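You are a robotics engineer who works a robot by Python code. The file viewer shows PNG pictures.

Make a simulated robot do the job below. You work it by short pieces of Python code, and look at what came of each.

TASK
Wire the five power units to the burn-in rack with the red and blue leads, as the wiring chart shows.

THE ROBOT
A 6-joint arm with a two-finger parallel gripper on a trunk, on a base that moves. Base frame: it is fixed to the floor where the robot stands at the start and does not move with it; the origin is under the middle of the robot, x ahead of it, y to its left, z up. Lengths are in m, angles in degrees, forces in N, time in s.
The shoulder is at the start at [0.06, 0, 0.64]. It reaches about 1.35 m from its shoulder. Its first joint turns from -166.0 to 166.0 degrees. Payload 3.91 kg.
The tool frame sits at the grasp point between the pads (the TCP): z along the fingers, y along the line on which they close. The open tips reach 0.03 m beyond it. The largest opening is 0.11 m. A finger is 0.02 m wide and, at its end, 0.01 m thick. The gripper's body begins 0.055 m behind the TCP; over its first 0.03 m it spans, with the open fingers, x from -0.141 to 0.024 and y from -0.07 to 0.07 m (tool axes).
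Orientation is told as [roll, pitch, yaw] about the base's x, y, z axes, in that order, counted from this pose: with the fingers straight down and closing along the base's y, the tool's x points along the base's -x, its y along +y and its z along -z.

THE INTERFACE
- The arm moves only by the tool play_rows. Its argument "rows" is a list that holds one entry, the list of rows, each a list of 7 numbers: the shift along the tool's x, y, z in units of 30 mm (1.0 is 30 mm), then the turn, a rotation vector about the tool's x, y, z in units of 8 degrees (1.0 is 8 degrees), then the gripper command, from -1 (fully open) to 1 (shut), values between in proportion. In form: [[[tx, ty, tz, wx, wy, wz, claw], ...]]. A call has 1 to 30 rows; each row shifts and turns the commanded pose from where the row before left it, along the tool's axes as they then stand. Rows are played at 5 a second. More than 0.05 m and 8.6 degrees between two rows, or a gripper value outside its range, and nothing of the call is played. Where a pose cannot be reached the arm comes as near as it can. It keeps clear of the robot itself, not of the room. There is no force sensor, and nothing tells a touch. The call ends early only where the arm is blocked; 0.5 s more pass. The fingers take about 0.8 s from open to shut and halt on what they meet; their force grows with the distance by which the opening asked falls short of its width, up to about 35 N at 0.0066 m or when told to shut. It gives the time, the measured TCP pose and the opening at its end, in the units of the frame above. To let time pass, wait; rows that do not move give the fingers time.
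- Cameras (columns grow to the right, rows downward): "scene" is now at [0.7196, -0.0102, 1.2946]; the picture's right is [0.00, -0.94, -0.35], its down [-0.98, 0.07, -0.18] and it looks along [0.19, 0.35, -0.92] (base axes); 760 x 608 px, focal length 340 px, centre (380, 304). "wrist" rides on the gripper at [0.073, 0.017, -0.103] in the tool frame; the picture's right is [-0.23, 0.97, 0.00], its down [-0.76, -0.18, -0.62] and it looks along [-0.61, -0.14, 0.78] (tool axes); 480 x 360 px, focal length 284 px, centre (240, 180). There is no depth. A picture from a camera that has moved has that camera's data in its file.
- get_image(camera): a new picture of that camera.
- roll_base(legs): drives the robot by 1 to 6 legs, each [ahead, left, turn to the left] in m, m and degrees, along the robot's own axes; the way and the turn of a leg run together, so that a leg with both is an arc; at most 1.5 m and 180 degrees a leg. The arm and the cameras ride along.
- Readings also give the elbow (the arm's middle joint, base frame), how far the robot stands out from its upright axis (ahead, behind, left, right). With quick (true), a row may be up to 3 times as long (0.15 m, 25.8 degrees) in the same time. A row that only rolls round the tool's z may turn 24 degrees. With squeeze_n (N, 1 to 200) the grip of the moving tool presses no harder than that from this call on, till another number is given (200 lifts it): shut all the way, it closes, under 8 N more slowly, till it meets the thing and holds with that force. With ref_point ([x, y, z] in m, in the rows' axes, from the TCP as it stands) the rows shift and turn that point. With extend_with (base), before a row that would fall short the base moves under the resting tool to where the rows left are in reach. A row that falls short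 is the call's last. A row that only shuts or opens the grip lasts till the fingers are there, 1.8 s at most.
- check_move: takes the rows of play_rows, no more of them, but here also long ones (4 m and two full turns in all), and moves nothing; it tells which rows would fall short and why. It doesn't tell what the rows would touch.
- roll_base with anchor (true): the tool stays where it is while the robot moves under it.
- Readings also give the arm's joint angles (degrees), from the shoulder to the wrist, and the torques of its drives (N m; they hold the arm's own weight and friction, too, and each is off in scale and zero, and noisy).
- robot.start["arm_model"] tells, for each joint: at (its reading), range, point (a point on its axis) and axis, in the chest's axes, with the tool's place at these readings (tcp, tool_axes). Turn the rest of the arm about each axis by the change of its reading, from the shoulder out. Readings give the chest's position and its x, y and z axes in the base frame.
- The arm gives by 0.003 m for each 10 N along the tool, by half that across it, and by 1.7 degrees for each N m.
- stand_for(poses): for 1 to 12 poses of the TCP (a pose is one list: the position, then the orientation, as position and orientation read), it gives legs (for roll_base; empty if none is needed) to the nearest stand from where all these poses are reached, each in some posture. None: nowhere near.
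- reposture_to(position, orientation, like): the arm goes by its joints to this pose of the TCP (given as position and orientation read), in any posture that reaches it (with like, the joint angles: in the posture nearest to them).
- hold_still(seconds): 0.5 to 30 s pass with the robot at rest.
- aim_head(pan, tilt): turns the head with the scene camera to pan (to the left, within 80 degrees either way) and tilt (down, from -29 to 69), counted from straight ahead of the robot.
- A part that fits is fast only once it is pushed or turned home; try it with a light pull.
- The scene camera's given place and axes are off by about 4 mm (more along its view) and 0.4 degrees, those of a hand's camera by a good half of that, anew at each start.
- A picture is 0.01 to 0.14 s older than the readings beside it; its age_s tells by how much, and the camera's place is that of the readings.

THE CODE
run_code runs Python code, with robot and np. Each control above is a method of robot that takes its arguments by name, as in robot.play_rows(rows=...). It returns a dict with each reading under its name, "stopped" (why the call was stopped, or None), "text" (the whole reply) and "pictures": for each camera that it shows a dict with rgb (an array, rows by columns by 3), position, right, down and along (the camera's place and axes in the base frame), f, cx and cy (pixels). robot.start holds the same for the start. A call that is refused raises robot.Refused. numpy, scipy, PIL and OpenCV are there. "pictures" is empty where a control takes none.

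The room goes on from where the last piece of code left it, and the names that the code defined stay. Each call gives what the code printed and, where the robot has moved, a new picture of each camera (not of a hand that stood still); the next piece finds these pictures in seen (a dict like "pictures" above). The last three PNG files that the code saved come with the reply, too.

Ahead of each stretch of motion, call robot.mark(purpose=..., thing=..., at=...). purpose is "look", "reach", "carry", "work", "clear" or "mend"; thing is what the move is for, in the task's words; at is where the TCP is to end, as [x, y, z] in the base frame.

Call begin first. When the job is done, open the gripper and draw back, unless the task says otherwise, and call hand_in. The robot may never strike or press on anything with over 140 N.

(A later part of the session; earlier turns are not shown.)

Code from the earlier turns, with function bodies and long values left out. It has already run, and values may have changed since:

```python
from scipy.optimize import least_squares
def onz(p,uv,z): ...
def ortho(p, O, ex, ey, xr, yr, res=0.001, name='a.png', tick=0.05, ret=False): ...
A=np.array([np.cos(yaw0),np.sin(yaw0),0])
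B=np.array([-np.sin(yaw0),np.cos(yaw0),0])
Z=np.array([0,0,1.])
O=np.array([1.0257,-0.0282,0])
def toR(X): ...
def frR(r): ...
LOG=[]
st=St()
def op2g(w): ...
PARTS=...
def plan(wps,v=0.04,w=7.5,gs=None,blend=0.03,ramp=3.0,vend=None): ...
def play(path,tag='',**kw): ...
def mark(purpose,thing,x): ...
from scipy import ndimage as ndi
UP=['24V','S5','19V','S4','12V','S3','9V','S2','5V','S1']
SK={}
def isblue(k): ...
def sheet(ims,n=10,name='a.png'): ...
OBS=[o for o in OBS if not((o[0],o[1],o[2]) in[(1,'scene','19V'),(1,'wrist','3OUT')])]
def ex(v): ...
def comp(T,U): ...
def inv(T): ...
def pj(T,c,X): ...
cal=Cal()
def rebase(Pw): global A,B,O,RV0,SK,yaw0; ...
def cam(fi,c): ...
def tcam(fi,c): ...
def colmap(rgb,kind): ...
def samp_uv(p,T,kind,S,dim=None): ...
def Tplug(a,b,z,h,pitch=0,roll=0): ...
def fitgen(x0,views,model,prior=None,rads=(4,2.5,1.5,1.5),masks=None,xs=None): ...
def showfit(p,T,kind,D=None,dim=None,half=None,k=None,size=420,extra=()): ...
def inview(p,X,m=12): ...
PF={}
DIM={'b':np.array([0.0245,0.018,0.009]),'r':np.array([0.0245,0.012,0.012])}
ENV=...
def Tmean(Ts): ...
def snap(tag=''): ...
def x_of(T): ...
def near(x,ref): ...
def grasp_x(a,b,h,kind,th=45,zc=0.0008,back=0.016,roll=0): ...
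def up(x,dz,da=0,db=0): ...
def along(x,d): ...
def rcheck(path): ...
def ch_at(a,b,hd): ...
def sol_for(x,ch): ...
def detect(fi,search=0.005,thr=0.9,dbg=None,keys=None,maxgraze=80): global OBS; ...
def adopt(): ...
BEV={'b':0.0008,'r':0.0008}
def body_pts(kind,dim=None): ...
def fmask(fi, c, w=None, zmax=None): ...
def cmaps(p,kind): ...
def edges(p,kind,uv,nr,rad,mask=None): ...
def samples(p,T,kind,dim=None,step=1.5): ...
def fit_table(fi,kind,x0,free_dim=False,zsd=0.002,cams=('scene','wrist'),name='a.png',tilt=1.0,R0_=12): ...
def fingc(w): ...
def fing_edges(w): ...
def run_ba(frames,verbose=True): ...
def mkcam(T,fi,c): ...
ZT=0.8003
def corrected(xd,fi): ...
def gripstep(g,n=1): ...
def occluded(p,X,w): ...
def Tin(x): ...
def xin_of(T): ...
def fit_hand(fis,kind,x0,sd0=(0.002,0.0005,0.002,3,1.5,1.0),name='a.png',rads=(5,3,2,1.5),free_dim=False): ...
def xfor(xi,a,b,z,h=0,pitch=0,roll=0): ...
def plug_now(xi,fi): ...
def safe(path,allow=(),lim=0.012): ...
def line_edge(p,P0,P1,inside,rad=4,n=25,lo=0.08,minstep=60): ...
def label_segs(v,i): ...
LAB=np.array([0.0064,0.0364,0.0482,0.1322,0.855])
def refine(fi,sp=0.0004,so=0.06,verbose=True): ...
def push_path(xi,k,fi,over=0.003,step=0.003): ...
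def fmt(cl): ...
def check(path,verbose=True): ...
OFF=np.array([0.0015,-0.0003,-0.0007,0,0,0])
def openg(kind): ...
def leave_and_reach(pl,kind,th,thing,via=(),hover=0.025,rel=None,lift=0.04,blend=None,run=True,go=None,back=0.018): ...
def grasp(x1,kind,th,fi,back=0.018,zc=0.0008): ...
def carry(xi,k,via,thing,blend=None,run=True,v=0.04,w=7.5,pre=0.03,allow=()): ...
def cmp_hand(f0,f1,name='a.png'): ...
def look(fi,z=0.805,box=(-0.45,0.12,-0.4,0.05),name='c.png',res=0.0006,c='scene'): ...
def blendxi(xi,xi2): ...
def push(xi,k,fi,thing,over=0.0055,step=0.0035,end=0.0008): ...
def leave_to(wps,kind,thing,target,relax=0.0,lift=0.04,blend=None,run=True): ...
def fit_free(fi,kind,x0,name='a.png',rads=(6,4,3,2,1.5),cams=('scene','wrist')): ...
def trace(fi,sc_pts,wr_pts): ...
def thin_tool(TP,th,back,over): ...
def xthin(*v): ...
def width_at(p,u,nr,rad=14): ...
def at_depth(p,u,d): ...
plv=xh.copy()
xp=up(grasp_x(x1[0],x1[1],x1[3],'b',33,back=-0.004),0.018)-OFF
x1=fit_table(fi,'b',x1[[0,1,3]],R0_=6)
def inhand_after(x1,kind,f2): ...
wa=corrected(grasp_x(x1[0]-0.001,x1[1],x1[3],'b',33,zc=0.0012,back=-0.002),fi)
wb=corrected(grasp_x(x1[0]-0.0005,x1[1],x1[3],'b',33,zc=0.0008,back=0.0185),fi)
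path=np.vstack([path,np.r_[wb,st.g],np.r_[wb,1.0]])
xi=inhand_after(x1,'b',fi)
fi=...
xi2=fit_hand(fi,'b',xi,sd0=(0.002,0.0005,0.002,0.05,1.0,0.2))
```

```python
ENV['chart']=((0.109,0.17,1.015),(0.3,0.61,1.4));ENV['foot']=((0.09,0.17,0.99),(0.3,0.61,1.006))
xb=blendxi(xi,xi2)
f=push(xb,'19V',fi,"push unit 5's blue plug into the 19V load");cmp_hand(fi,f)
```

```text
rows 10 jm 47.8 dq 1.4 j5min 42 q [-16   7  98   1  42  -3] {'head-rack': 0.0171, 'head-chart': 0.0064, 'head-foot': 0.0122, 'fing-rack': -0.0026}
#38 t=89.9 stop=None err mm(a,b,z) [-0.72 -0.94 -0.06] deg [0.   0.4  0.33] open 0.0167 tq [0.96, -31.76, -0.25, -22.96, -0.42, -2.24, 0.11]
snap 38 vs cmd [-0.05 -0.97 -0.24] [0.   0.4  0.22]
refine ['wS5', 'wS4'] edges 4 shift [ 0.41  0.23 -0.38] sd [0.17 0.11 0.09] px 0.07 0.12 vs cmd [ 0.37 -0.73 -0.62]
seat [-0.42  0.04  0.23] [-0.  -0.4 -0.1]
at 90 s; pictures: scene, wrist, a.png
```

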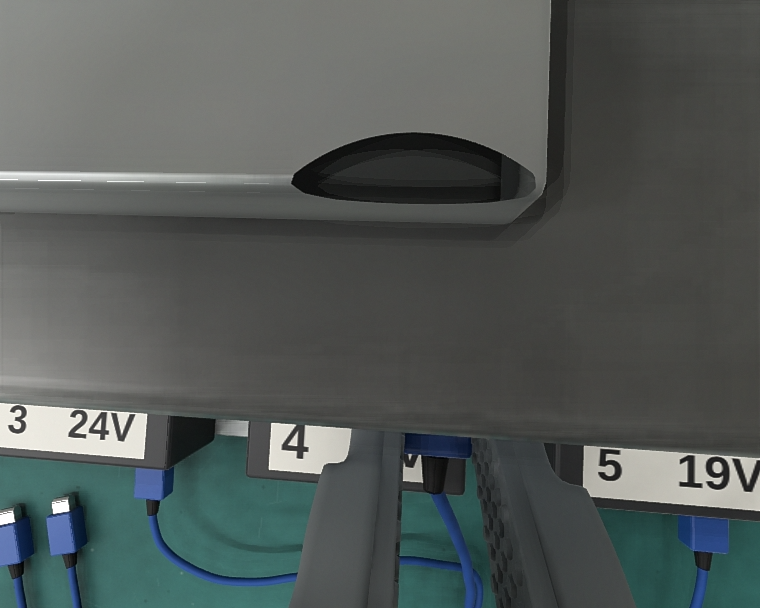

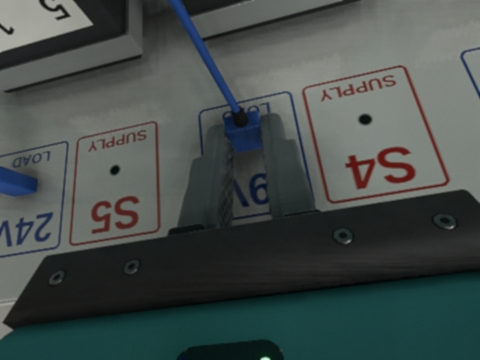

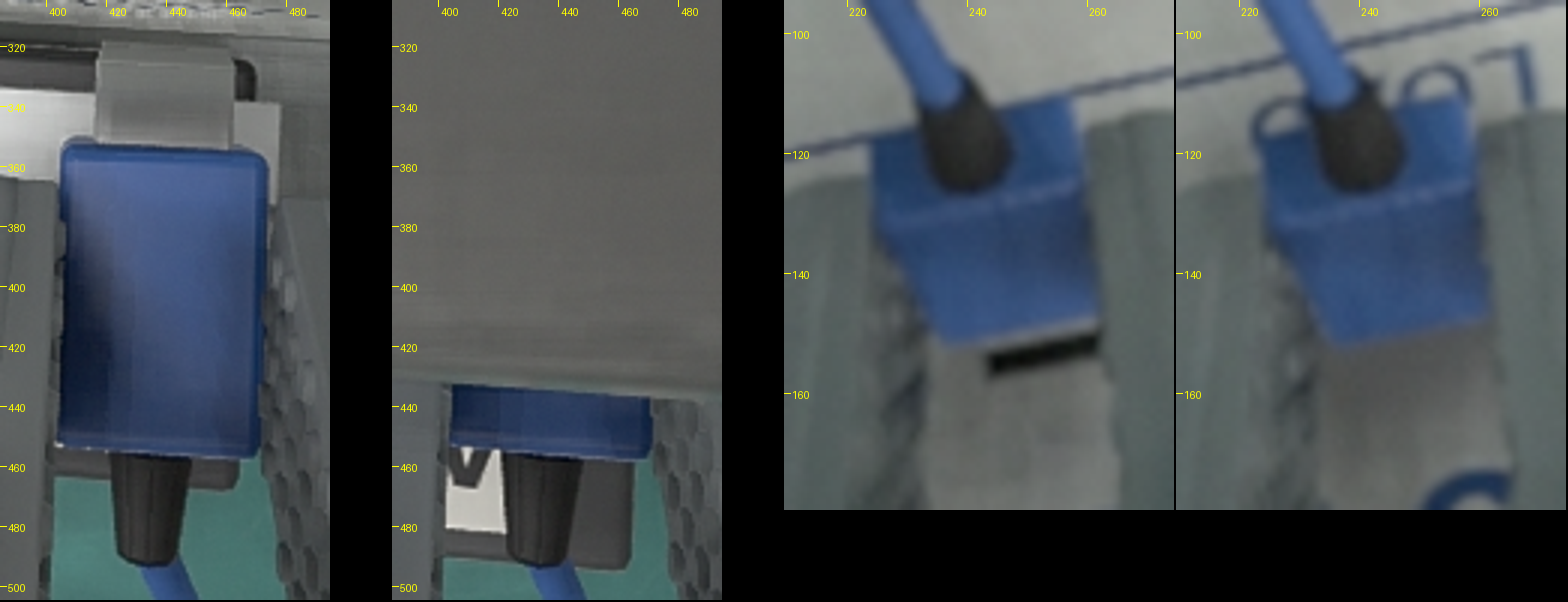

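```python
mark('work',"press unit 5's blue plug home in the 19V load",st.x)
r=play(np.array([np.r_[up(st.x,0,0.002),1],np.r_[up(st.x,0,0.0045),1]]),'press');f3=snap();refine(f3,sp=0.0006,so=0.1);print('seat',np.round((plug_now(xb,f3)[:3]-SK['19V'])*1e3,2),plug_now(xb,f3)[3:])
for k in (f,f3): print([(o[2],np.round(o[3],2)) for o in OBS if o[0]==k])
cmp_hand(f,f3)
```

```text
#39 t=90.5 stop=None err mm(a,b,z) [-5.   -0.91  0.24] deg [-0.08  1.    0.27] open 0.0167 tq [0.04, -28.53, -0.59, -27.46, -0.22, -5.13, 0.17]
snap 39 vs cmd [-4.34 -0.61 -0.06] [-0.05  0.93  0.19]
refine ['wS5', 'wS4'] edges 2 shift [ 0.45 -0.05 -0.27] sd [0.17 0.13 0.11] px 0.05 0.23 vs cmd [-3.89 -0.66 -0.33]
seat [-0.42  0.07  0.26] [-0.0696 -0.91   -0.133 ]
[('S5', array([114.43, 169.74])), ('S4', array([364.69, 119.01]))]
[('S5', array([114.45, 169.6 ])), ('S4', array([364.71, 119.04]))]
at 91 s; pictures: scene, wrist, a.png
```

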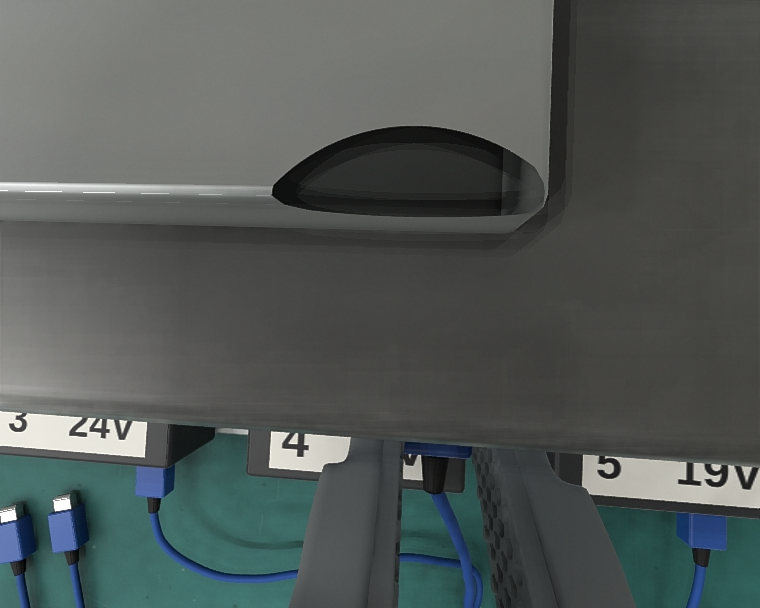

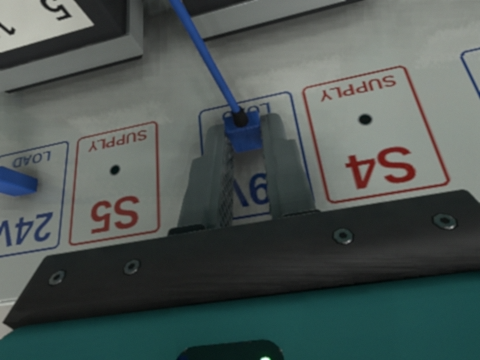

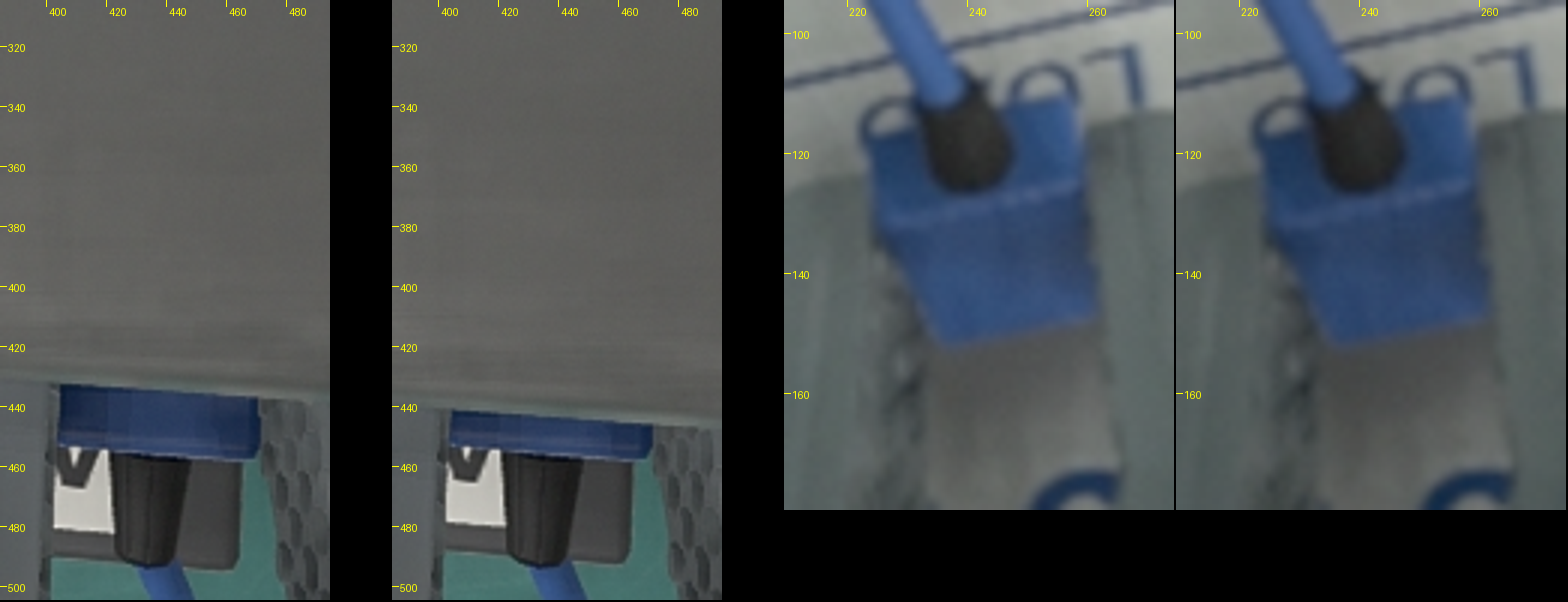

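```python
def leave_and_reach(pl,kind,th,thing,via=(),hover=0.025,relax=0.0,lift=0.04,blend=None,run=True,go=None,back=0.018,allow=()):
    g1=openg(kind) if go is None else go;rel=op2g(st.r['opening']+0.013)
    xg=grasp_x(pl[0],pl[1],pl[2],kind,th,back=back)-OFF;xp=up(xg,hover);g0=st.g;x00=st.x.copy()
    x0=up(st.x,0,-relax);w1=up(along(x0,-0.02),lift-0.015,-0.005)
    st.g=rel;st.x=x0
    try: path=plan([w1]+list(via)+[up(xp,0.025),xp],gs=[rel]+[g1]*(len(via)+2),blend=blend or [0.025]+[0.12]*len(via)+[0.03])
    finally: st.g=g0;st.x=x00
    safe(path,allow=('fing-units','fing-rack')+tuple(allow))
    if not run: return path
    mark('clear','let go of the seated plug',w1)
    play(np.array(([np.r_[x0,g0]] if relax else [])+[np.r_[x0,rel]]),'open')
    mark('reach',thing,xg);play(path,'pre');return snap()
x2=fit_table(35,'r',(-0.225,0.25,80),name=None,cams=('scene','wrist'),R0_=10)
pl=tuple(x2[[0,1,3]])
fi=leave_and_reach(pl,'r',40,'red lead of unit 5 (second plug)',via=[[-0.17,0.21,0.96,45,38,0]],relax=0.0053,lift=0.02,allow=('head-chart',))
x1=fit_table(fi,'r',pl)
```

```text
plug a,b,z [-0.2239  0.2454  0.8071] h,pitch,roll [76.6  0.7  0. ] dim  sd [0.08 0.05 0.12] [0.33 0.48 0.01] e 0.12 [138, 84]
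rows 15 jm 22.3 dq 12.6 j5min 42 q [  -1   -6  125   43   71 -113] {'head-rack': 0.0225, 'head-chart': 0.0155, 'head-foot': 0.0176, 'fing-rack': 0.0065}
#40 t=91.6 stop=None err mm(a,b,z) [ 0.8  -0.98 -0.66] deg [-0.08  0.2   0.07] open 0.0299 tq [-0.11, -34.18, -0.57, -21.07, -0.1, -1.02, 0.12]
#41 t=95.1 stop=None err mm(a,b,z) [-2.46 -2.58 -0.53] deg [ 0.04  0.15 -0.15] open 0.0281 tq [-0.73, -17.1, -0.31, -19.31, 0.67, 0.25, 0.08]
snap 41 vs cmd [-1.2  -2.18 -0.39] [ 0.14  0.15 -0.16]
plug a,b,z [-0.2239  0.2454  0.8062] h,pitch,roll [76.6  0.   0. ] dim  sd [nan nan nan] [nan nan nan] e 0.00 [0, 0]
at 95 s; pictures: scene, wrist, a.png
```

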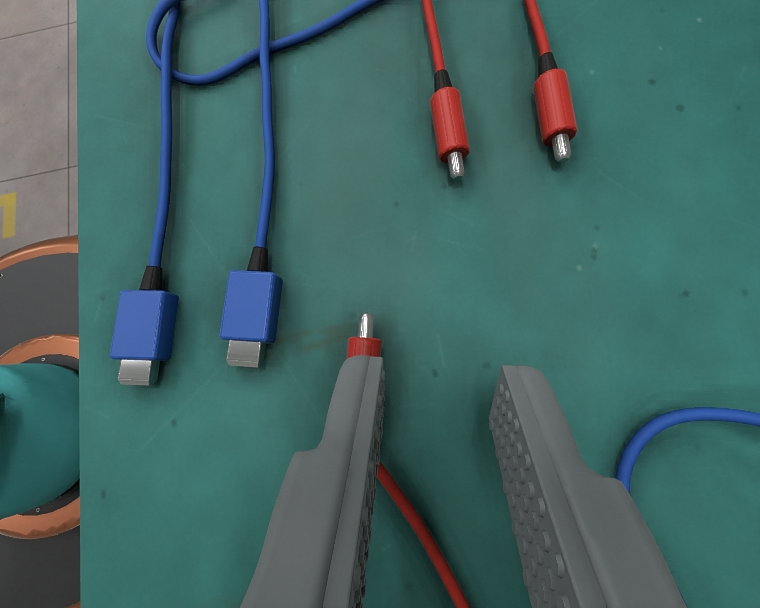

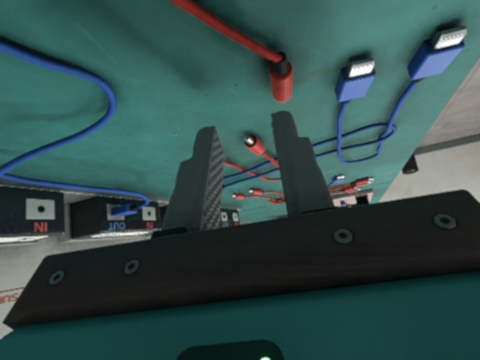

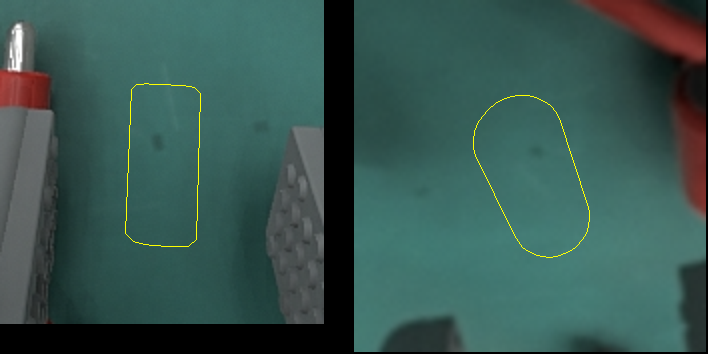

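```python
def guess(fi,front,rear,c='scene',z=0.806):
    p=cam(fi,c);f_=toR(onz(p,front,z));r_=toR(onz(p,rear,z));return (f_[0],f_[1],np.degrees(np.arctan2(*(f_-r_)[[1,0]])))
f_=toR(onz(cam(fi,'scene'),(365,340),0.806));r_=toR(onz(cam(fi,'wrist'),(281,70),0.806));pl=(f_[0],f_[1],np.degrees(np.arctan2(*(f_-r_)[[1,0]])));print(pl)
x1=fit_table(fi,'r',pl,R0_=8)
```

```text
(np.float64(-0.24903971623625762), np.float64(0.2515587338374564), np.float64(75.18314616049935))
plug a,b,z [-0.2491  0.2524  0.806 ] h,pitch,roll [76.   0.7 -0. ] dim  sd [0.05 0.07 0.12] [0.26 0.97 0.01] e 0.17 [39, 56]
at 95 s; pictures: a.png
```

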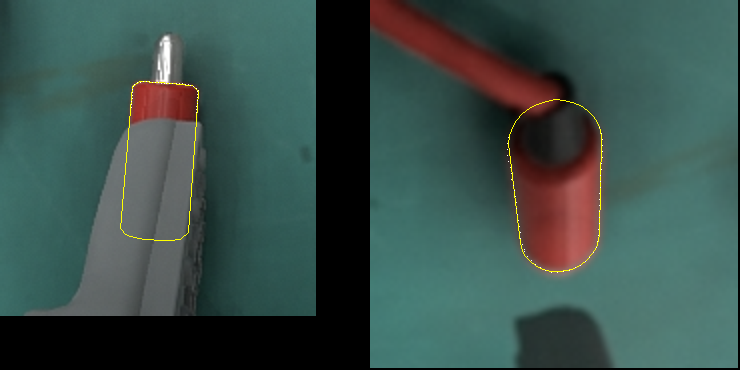

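```python
def grasp(x1,kind,th,fi,back=0.018,zc=0.0008):
    H=DIM[kind][2]/2;zt=0.5*(x1[2]-H+ZT)
    xg=corrected(near(grasp_x(x1[0],x1[1],x1[3],kind,th,zc=zt-ZT+zc,back=back),st.x[3]),fi)
    far=np.linalg.norm(xg[:2]-st.x[:2])>0.004 or abs(xg[3]-st.x[3])>6
    path=plan(([up(xg,0.017)] if far else [])+[xg],v=0.013,ramp=1.5,blend=0.006);path=np.vstack([path,np.r_[xg,st.g],np.r_[xg,1.0]]);safe(path,allow=('fing-table',))
    r=play(path,'grasp');f2=snap()
    xi0=xin_of(comp(inv(cal.T[f2]),Tplug(x1[0],x1[1],x1[2],x1[3])));xi0[3]=x_of(cal.T[f2])[4];xi0[1]=0;xi0[4:]=0
    xi=fit_hand(f2,kind,xi0,sd0=(0.002,0.0005,0.002,0.05,1.0,0.2),name='b.png')
    print('expected',np.round(xi0[:3]*1e3,1))
    if abs(r['opening']-DIM[kind][1]+0.0012)>0.001 or np.abs(xi[:3]-xi0[:3]).max()>0.003: raise RuntimeError('odd grasp')
    return xi
xi=grasp(x1,'r',40,fi)
fi=carry(xi,'S5',[(-0.24,0.245,0.87,70),(-0.10,0.14,0.945,10)],"unit 5's red plug to supply S5",v=0.035)
xi2=fit_hand(fi,'r',xi,sd0=(0.002,0.0005,0.002,2,1.5,0.2))
```

```text
rows 7 jm 18.1 dq 1.4 j5min 69 q [  -1   -7  129   44   69 -114] {'fing-table': 0.0005}
#42 t=97.0 stop=None err mm(a,b,z) [-0.13 -1.88 -0.61] deg [0.08 0.33 0.1 ] open 0.0107 tq [0.21, -16.23, -0.31, -18.38, 0.77, 0.28, 0.06]
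snap 42 vs cmd [ 0.12 -1.72 -0.47] [0.17 0.35 0.09]
in hand mm [-7.46 -0.26 37.82] tilt,yaw,roll [40.  -1.5  0. ] sd [0.08 0.04 0.09] [0.05 0.12 0.01] e 0.22 [124, 39] 
expected [-7.  0. 37.]
rows 18 jm 18.4 dq 10.2 j5min 34 q [ -8   5 102  14  35 -21] {'head-rack': 0.023, 'fing-table': 0.0051, 'fing-rack': 0.0174}
#43 t=101.2 stop=None err mm(a,b,z) [ 1.07 -0.33 -0.4 ] deg [-0.16  0.27 -0.05] open 0.0107 tq [-0.53, -31.72, -0.38, -21.51, 0.05, -1.04, 0.12]
snap 43 vs cmd [ 1.68 -0.83  0.05] [-0.07  0.2  -0.06]
refine [] edges 5 shift [ 0.01  0.27 -0.2 ] sd [0.2  0.18 0.2 ] px - 0.13 vs cmd [ 1.69 -0.55 -0.15]
plug vs socket [-13.4   -0.31   0.44] [-0.1 -0.2 -0.1] j1dir -1.0
in hand mm [-7.76 -0.08 37.51] tilt,yaw,roll [37.7 -0.3  0. ] sd [0.12 0.04 0.11] [0.65 0.17 0.01] e 0.21 [124, 39]
at 101 s; pictures: scene, wrist, b.png, a.png
```

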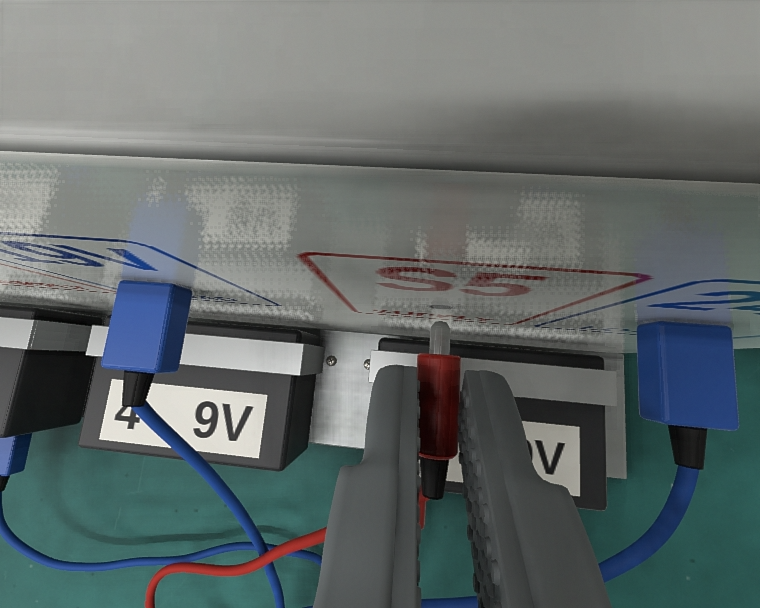

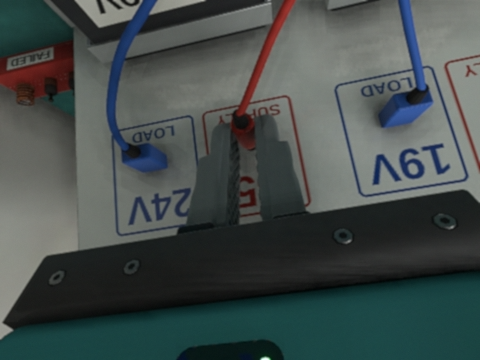

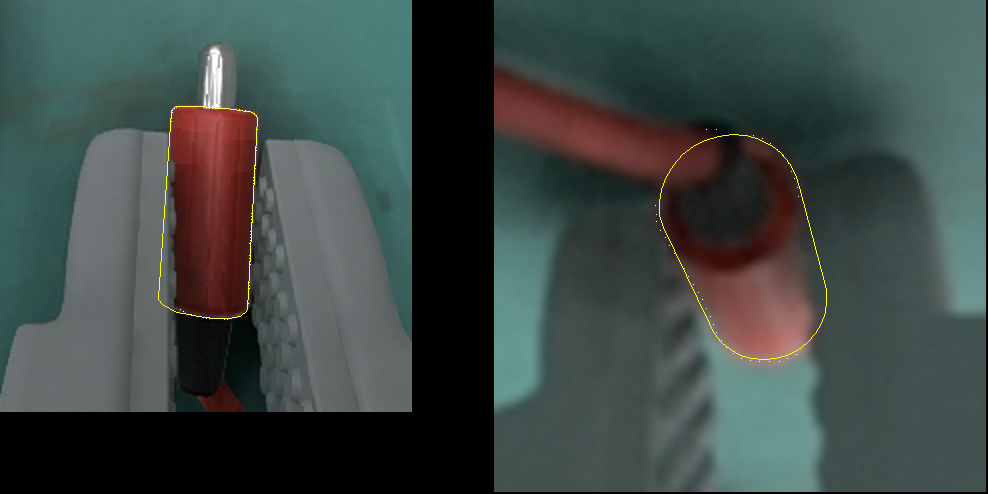

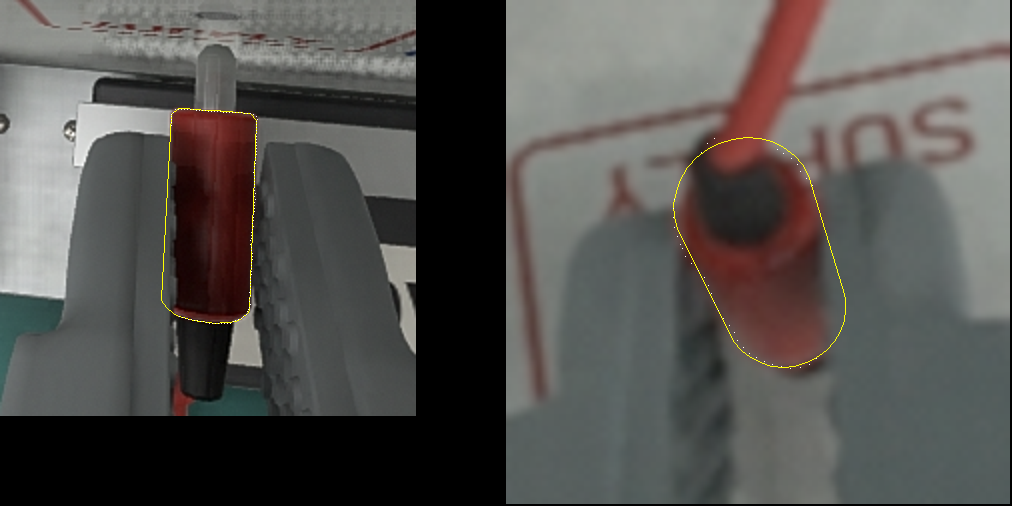

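```python
def ridge(p,P0,P1,rad=3,n=14,lo=0.12):
    g=p['rgb'][...,1].astype(np.float32);ts=np.linspace(lo,1-lo,n);X=P0+ts[:,None]*(P1-P0)
    uv=pj(p['T'],p['c'],X);d=uv[-1]-uv[0];d/=np.linalg.norm(d);nr=np.array([d[1],-d[0]])
    ss=np.arange(-rad-4,rad+4.01,0.25);k=16;T=[];E=[]
    V=np.mean([ndi.map_coordinates(g,[Q[...,1],Q[...,0]],order=1,mode='constant',cval=np.nan) for o in(-2,-1,0,1,2) for Q in [uv[:,None]+o*d+ss[None,:,None]*nr]],0)
    for t,u,v in zip(ts,uv,V):
        if np.isnan(v).any(): continue
        m=v[k:-k].argmin()+k;l,r_=v[m-k],v[m+k];bg=(l+r_)/2
        if bg<70 or abs(l-r_)>0.1*bg or v[m]>0.88*bg or max(bg-v[m-12],bg-v[m+12])>0.35*(bg-v[m]): continue
        w=np.clip(np.linspace(l,r_,2*k+1)-v[m-k:m+k+1]-0.2*(bg-v[m]),0,None);T.append(t);E.append(u+nr*(w@ss[m-k:m+k+1])/w.sum())
    return np.array(T),np.array(E).reshape(-1,2),nr
def frame_segs(v,k):
    c=SK[k];P=frR(np.array([[c[0],c[1]+v[0],c[2]+v[2]],[c[0],c[1]+v[1],c[2]+v[2]],[c[0],c[1]+v[1],c[2]+v[3]],[c[0],c[1]+v[0],c[2]+v[3]]]));return [(P[j],P[(j+1)%4]) for j in range(4)]
def frame_obs(p,v,rad=3):
    D=[];fm=fmask(p['fi'],'wrist')
    for k in UP:
        if np.linalg.norm(frR(SK[k])-p['position'])>0.27 or not inview(p,frR(SK[k]),-40): continue
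        for j,(P0,P1) in enumerate(frame_segs(v,k)):
            t,e,nr=ridge(p,P0,P1,rad)
            if len(t):
                g=(fm[np.clip(e[:,1].astype(int),0,359),np.clip(e[:,0].astype(int),0,479)]==0)&(e[:,1]<245-0.135*e[:,0]);t,e=t[g],e[g]
            if len(t)>=4: D.append((k,j,t,e,nr))
    return D
FRM=np.array([-0.029,0.029,-0.029,0.043])
for it,rad in enumerate((5,2)):
    DD=[(cam(f_,'wrist'),d) for f_ in(23,25,28,37,38) for d in frame_obs(cam(f_,'wrist'),FRM,rad)]
    def res(v): return np.concatenate([(pj(p['T'],'wrist',P0+t[:,None]*(P1-P0))-e)@nr for p,(k,j,t,e,nr) in DD for P0,P1 in [frame_segs(v,k)[j]]])
    so_=least_squares(res,FRM,x_scale=1e-3,loss='soft_l1',f_scale=0.2);FRM=so_.x;print(FRM*1e3,len(DD),np.median(np.abs(so_.fun)))
def refine(fi,sp=0.0004,so=0.06,verbose=True):
    L=LOG[fi]
    if 'T0' not in L: L['T0']=cal.T[fi]
    cal.T[fi]=L['T0'];T0=L['T0'];d=detect(fi,0.004,thr=0.93);os_=[o for o in OBS if o[0]==fi]
    p=cam(fi,'scene');D=[]
    for i in range(5):
        segs=label_segs(LAB,i);dist=np.linalg.norm(segs[0][2]-p['position'])
        if dist>0.22: continue
        for P0,P1,C in segs:
            t,e,nr=line_edge(p,P0,P1,C,max(2,0.0015*340/dist),n=12)
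            if len(t)>=5: D.append(('scene',P0+t[:,None]*(P1-P0),e,nr,1.5))
    q=cam(fi,'wrist');nl=len(D)
    if q['along']@A>0.7:
        for k,j,t,e,nr in frame_obs(q,FRM,2.5):
            P0,P1=frame_segs(FRM,k)[j];D.append(('wrist',P0+t[:,None]*(P1-P0),e,nr,0.8))
    if not(os_ or D): print('refine: nothing seen');return
    def res(x):
        T=(T0[0]+x[:3],ex(x[3:6])@T0[1]);r=[x[:3]/sp,x[3:6]/np.radians(so)];Tc={c:mkcam(T,fi,c)['T'] for c in('scene','wrist')}
        for o in os_: r.append((pj(Tc[o[1]],o[1],frR(SK[o[2]]))-o[3])/0.2)
        for c,X,e,nr,sg in D: r.append((pj(Tc[c],c,X)-e)@nr/sg)
        return np.concatenate(r)
    so_=least_squares(res,np.zeros(6),x_scale=1e-3,loss='soft_l1',f_scale=1.0);x=so_.x;cal.T[fi]=(T0[0]+x[:3],ex(x[3:6])@T0[1])
    M=np.array([A,B,Z]);sd=np.sqrt(np.diag(M@np.linalg.inv(so_.jac.T@so_.jac)[:3,:3]@M.T));rr=res(x)[6:];n=2*len(os_)
    if verbose: print('refine',[a+b for a,b,_,_ in d],'labels',nl,'frames',len(D)-nl,'shift',np.round(M@x[:3]*1e3,2),'sd',np.round(sd*1e3,2),'px',np.round(np.abs(rr[:n]).max()*.2,2) if n else '-',np.round(np.median(np.abs(rr[n:])),2) if D else '-','vs cmd',np.round((toR(cal.T[fi][0])-toR(L['p']))*1e3,2))
refine(fi);xb=blendxi(xi,xi2);print(np.round((plug_now(xb,fi)[:3]-SK['S5'])*1e3,2))
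def seat_check(fis,k,name=None):
    kind='b' if isblue(k) else 'r';vs=[];ms=[]
    for f_ in np.atleast_1d(fis):
        for c in('scene','wrist'):
            p=cam(int(f_),c)
            if inview(p,frR(SK[k]-[0.013,0,0]),10): vs.append((p,c));ms.append(fmask(int(f_),c))
    d0=np.r_[DIM[kind],BEV[kind]];x0=np.r_[SK[k],0,0,0]
    x,sd,D,e=fitgen(x0,vs,lambda x,key:(Tplug(*x),kind,d0),lambda y:(y-x0)/np.array([.003,.0004,.0004,1,1,1 if kind=='b' else .01]),(4,2.5,1.5),ms,xs=np.r_[[1e-3]*3,[1]*3])
    print('seat of',k,np.round((x[:3]-SK[k])*1e3,2),np.round(x[3:],1),'sd %.2f'%(sd[0]*1e3),[len(d[0]) for d in D])
    return [showfit(p,Tplug(*x),kind,d,d0,size=380) for (p,_),d in zip(vs,D)]
sheet(seat_check(fi,'19V')+seat_check(fi,'24V'),4);_=seat_check(18,'5OUT')
```

```text
[-28.4722  28.2115 -28.2644  42.3998] 32 0.08729813929742655
[-28.4719  28.2141 -28.2639  42.398 ] 32 0.08585973790041153
refine [] labels 5 frames 11 shift [-0.06  0.29 -0.01] sd [0.12 0.09 0.09] px - 0.1 vs cmd [ 1.62 -0.53  0.04]
[-13.43  -0.13   1.08]
seat of 19V [ 0.19  0.2  -0.12] [ 0.1 -0.3 -1.8] sd 0.03 [201, 76]
seat of 24V [ 0.18 -0.17 -0.25] [0.7 0.9 0.9] sd 0.02 [245, 63]
seat of 5OUT [ 0.16 -0.2  -0.11] [ 0.6 -0.2 -0. ] sd 0.02 [234, 54]
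at 101 s; pictures: a.png
```

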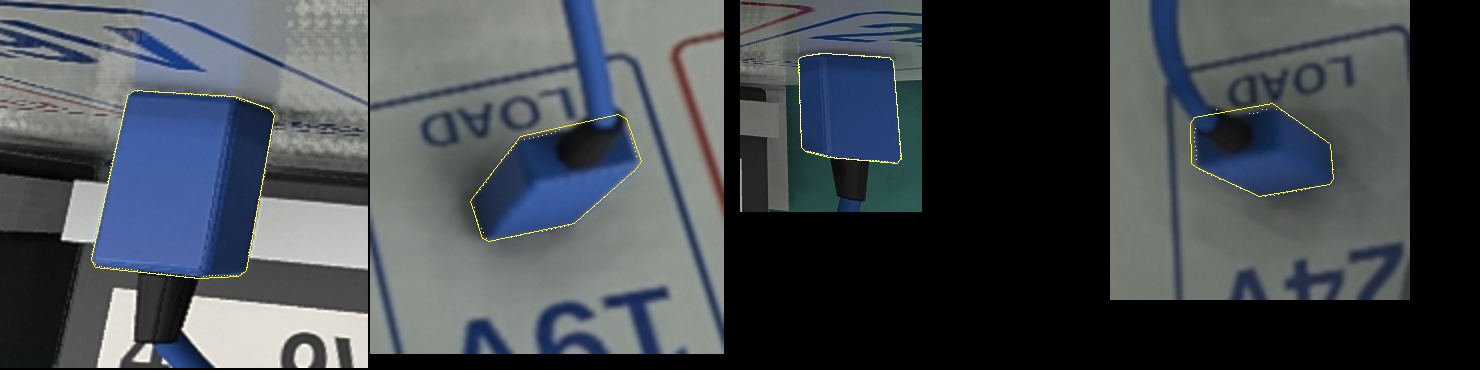

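```python
f=push(xb,'S5',fi,"push unit 5's red plug into supply S5",end=0.0003);cmp_hand(fi,f)
```

```text
rows 10 jm 45.5 dq 2.7 j5min 35 q [ -8   7 100  12  36 -18] {'head-rack': 0.0187, 'head-chart': 0.0201, 'head-foot': 0.0211, 'fing-rack': -0.0015}
#44 t=103.4 stop=None err mm(a,b,z) [ 1.44 -0.58  0.78] deg [0.   0.02 0.29] open 0.0107 tq [2.05, -29.8, -0.35, -20.44, -0.3, -1.15, 0.11]
snap 44 vs cmd [ 1.5  -0.68  0.6 ] [-0.01 -0.03  0.24]
refine [] labels 5 frames 10 shift [-0.16 -0.05 -0.34] sd [0.14 0.1  0.1 ] px - 0.09 vs cmd [ 1.34 -0.73  0.25]
seat [ 0.27 -0.05  0.34] [0.3 0.2 0. ]
at 103 s; pictures: scene, wrist, a.png
```

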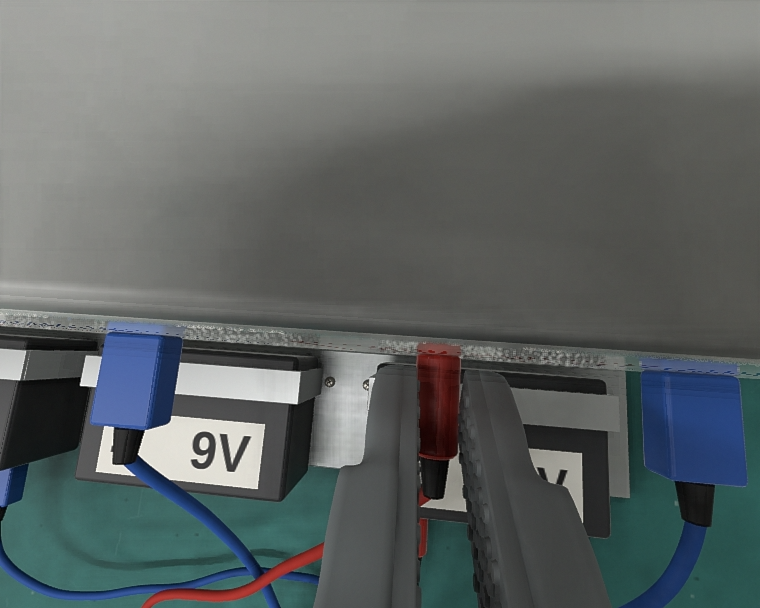

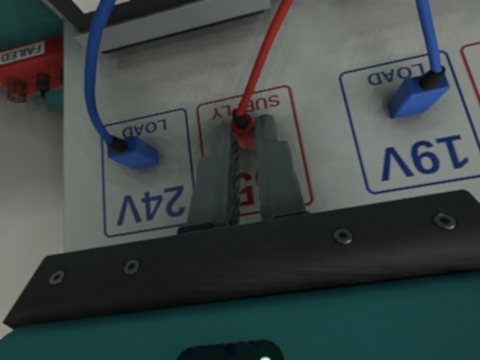

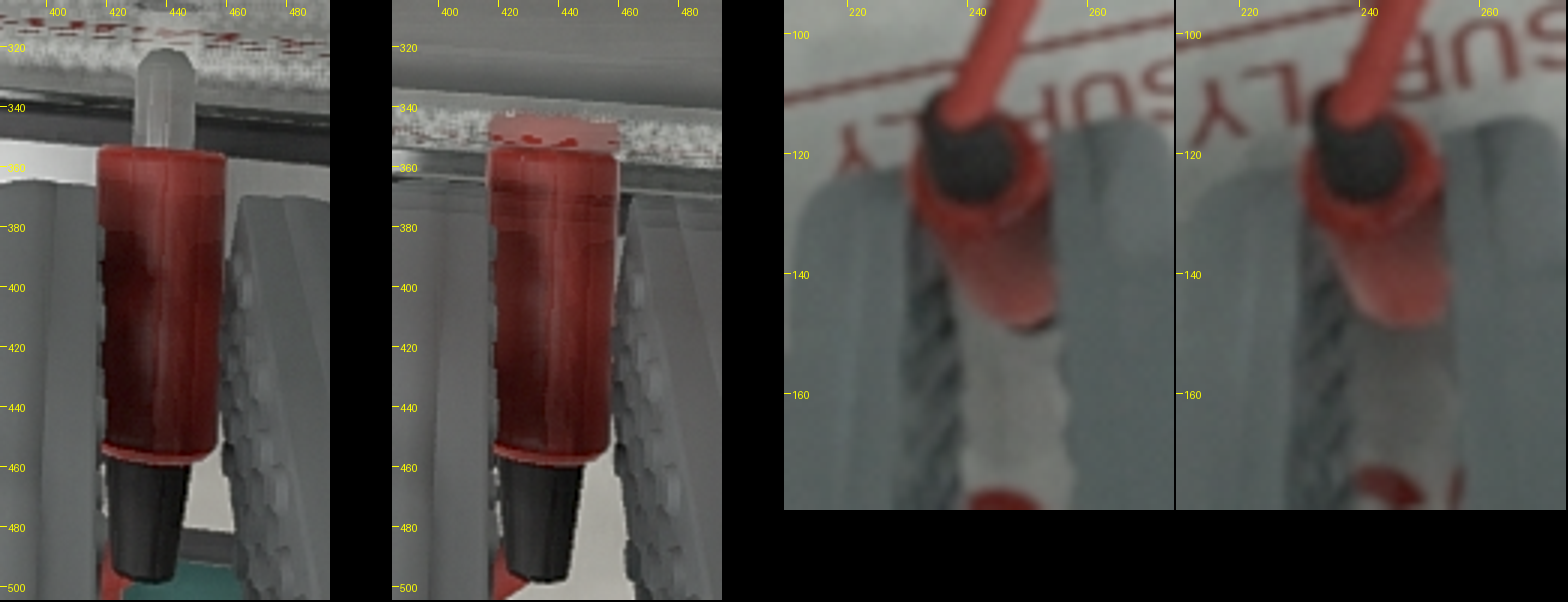

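```python
ims=[]
for f_ in (2,1,3,0):
    ims.append(np.array(ortho(cam(f_,'scene'),O+0.806*Z,-B,A,(-0.83,-0.70),(-0.20,-0.06),0.00018,None,0.02)))
sheet(ims[:2],2,'a.png');sheet(ims[2:],2,'b.png')
ortho(cam(28,'scene'),O+0.804*Z,-B,A,(-0.55,-0.3),(-0.34,-0.13),0.00022,'c.png',0.02)
```

```text
at 103 s; pictures: a.png, b.png, c.png
```

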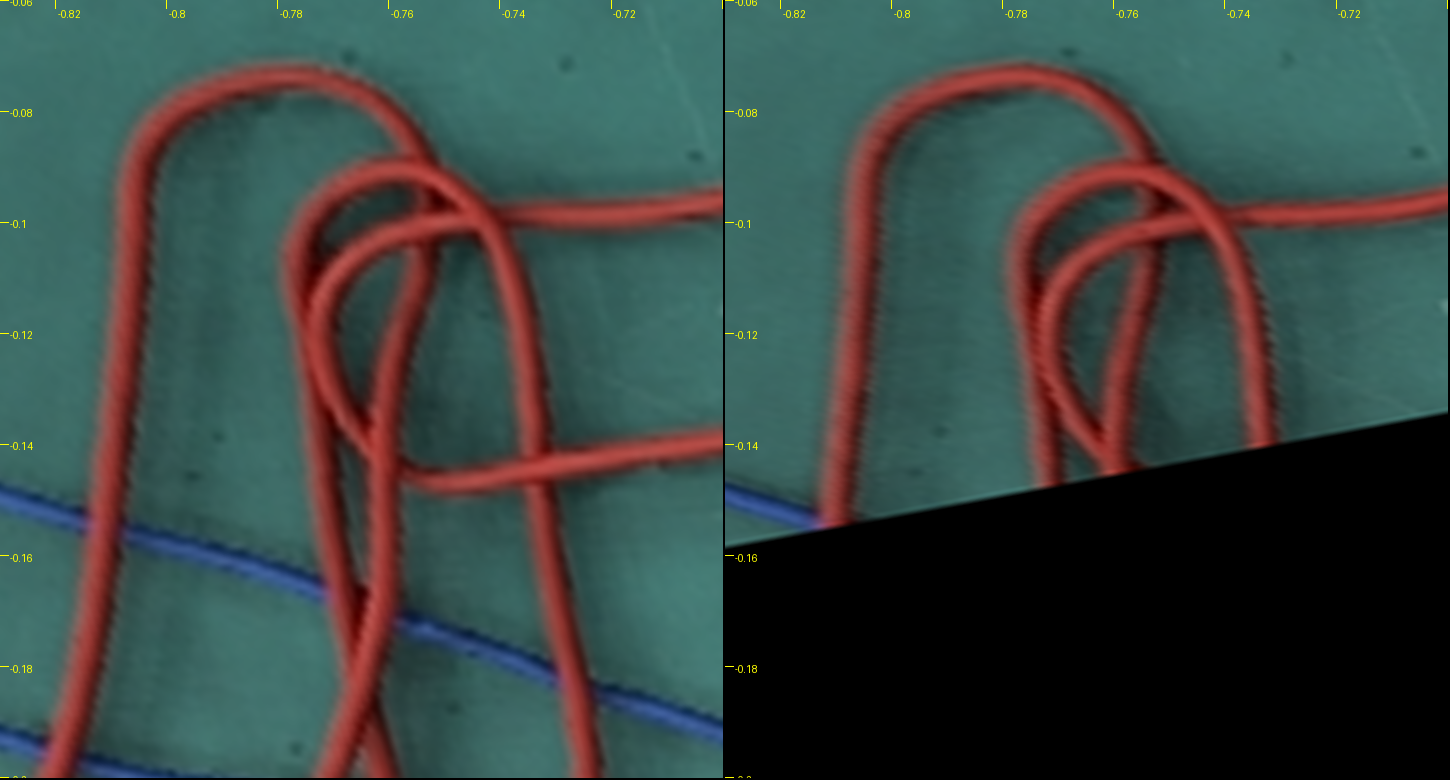

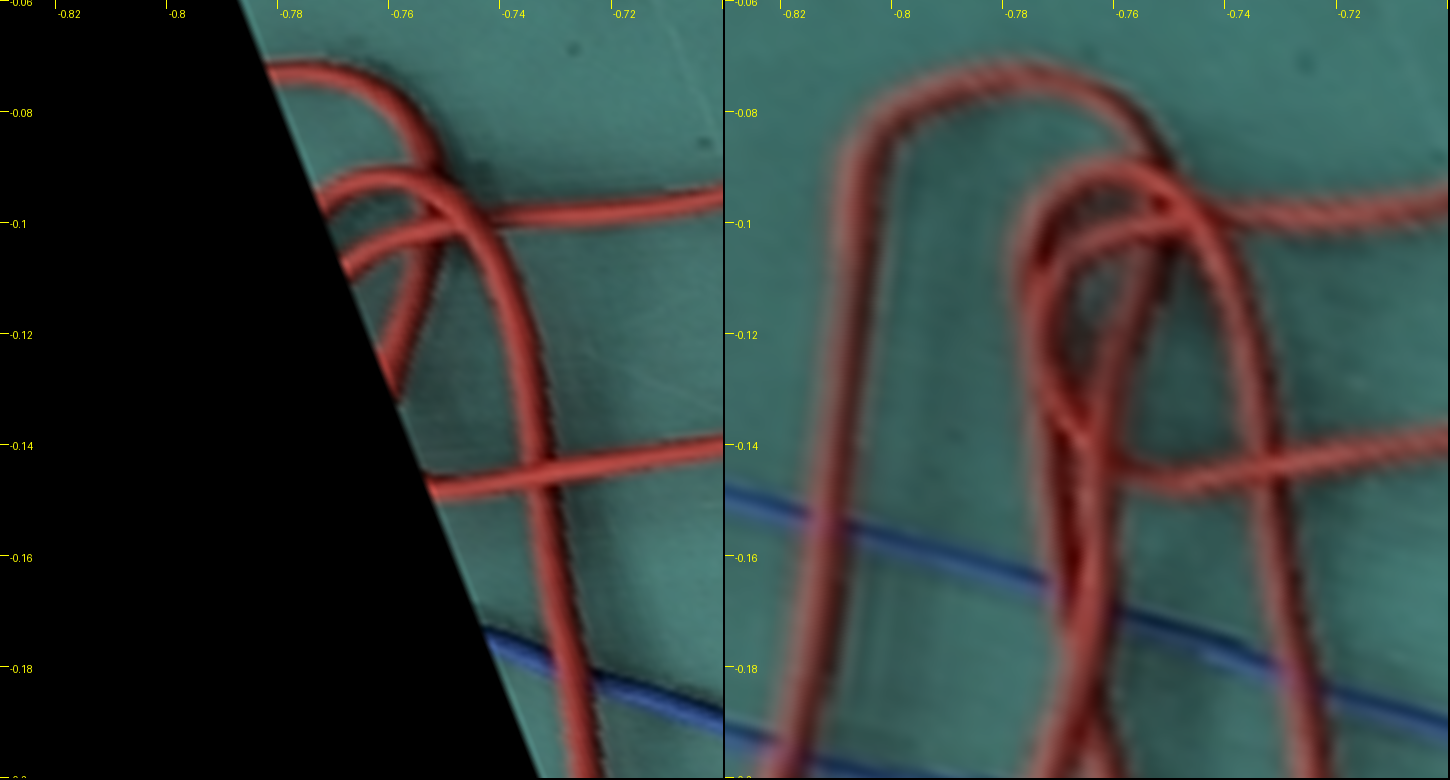

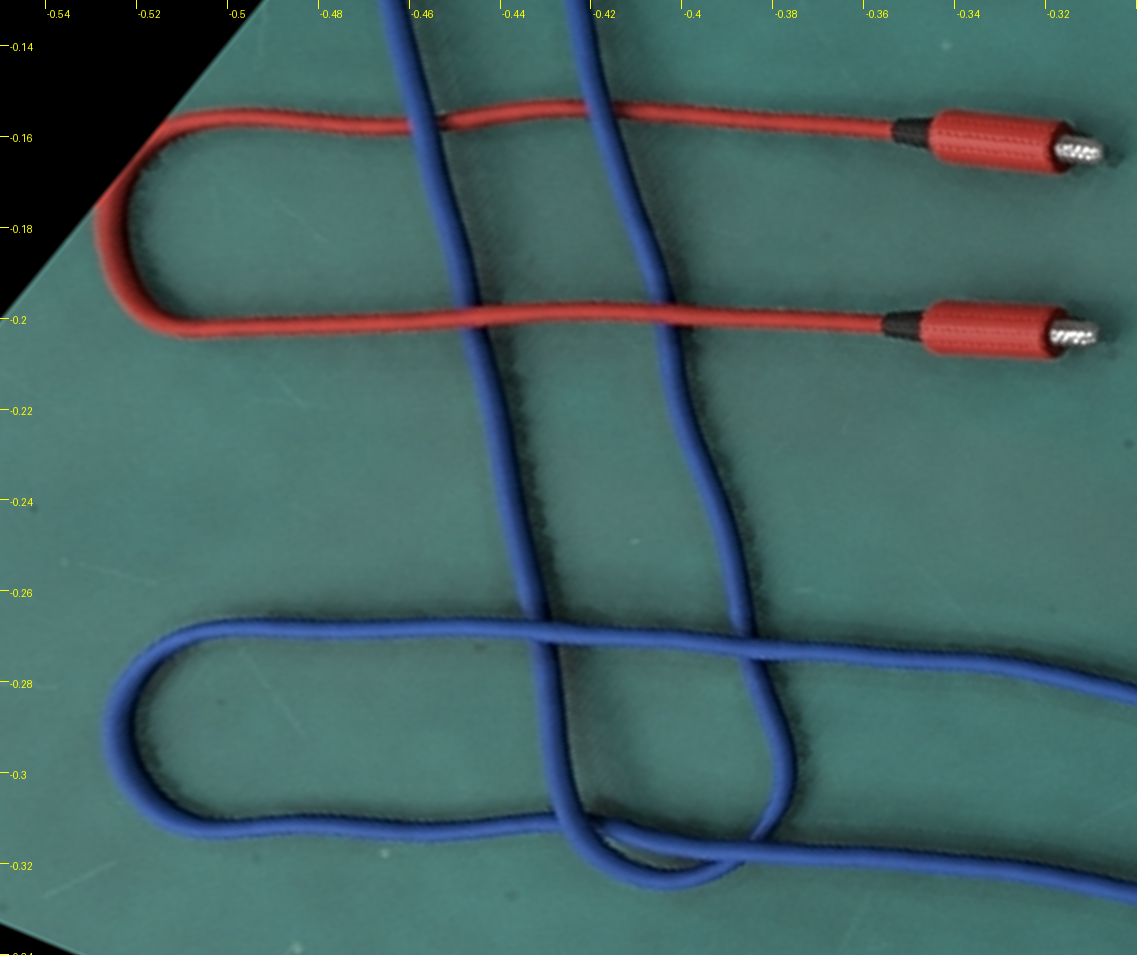

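```python
PLAN='''done: 5OUT,19V,3OUT,24V,5IN,S5.
Q1: Bn1 pull left/up to unthread Bn2 from Bm loop, park Bn; Rb2->4IN; Bm1->4OUT; Bm2->9V; Rb1->S4;
left: Re1->1IN; Rd2->2IN (rack side of Re2); Rc1->3IN (rack side of Re2); Re2->S1; Rd1->S2; Rc2->S3; Bn->2OUT,5V; Bl->1OUT,12V (2OUT/1OUT best before Rd1,Rc2)'''
x2=fit_table(41,'b',PF['Bn1'][[0,1,3]],name=None);pl=tuple(x2[[0,1,3]])
fi=leave_and_reach(pl,'b',40,'front blue lead, to draw it out of the heap',via=[[-0.2,0.22,0.96,-50,40,0]],lift=0.025)
x1=fit_table(fi,'b',pl)
```

```text
plug a,b,z [-0.2922  0.2594  0.805 ] h,pitch,roll [-103.7    0.3    1.1] dim  sd [0.09 0.04 0.17] [0.24 0.46 1.02] e 0.12 [144, 49]
rows 18 jm 23.9 dq 16.7 j5min 36 q [-39  -4 123 -32  87 134] {'fing-rack': 0.0074}
#45 t=104.0 stop=None err mm(a,b,z) [ 2.13 -1.66 -1.62] deg [-0.08 -0.08  0.23] open 0.0234 tq [-0.54, -33.48, -0.22, -20.81, 0.05, -0.95, 0.09]
#46 t=108.3 stop=None err mm(a,b,z) [ 1.8   0.26 -0.33] deg [-0.22  0.37  0.07] open 0.0327 tq [0.21, -18.88, -0.42, -18.56, -0.74, 0.54, 0.04]
snap 46 vs cmd [ 0.95  0.19 -0.43] [-0.26  0.34  0.03]
plug a,b,z [-0.2919  0.2596  0.8046] h,pitch,roll [-103.7   -0.8   -0.5] dim  sd [0.03 0.04 0.08] [0.12 0.41 0.51] e 0.13 [159, 70]
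at 108 s; pictures: scene, wrist, a.png
```

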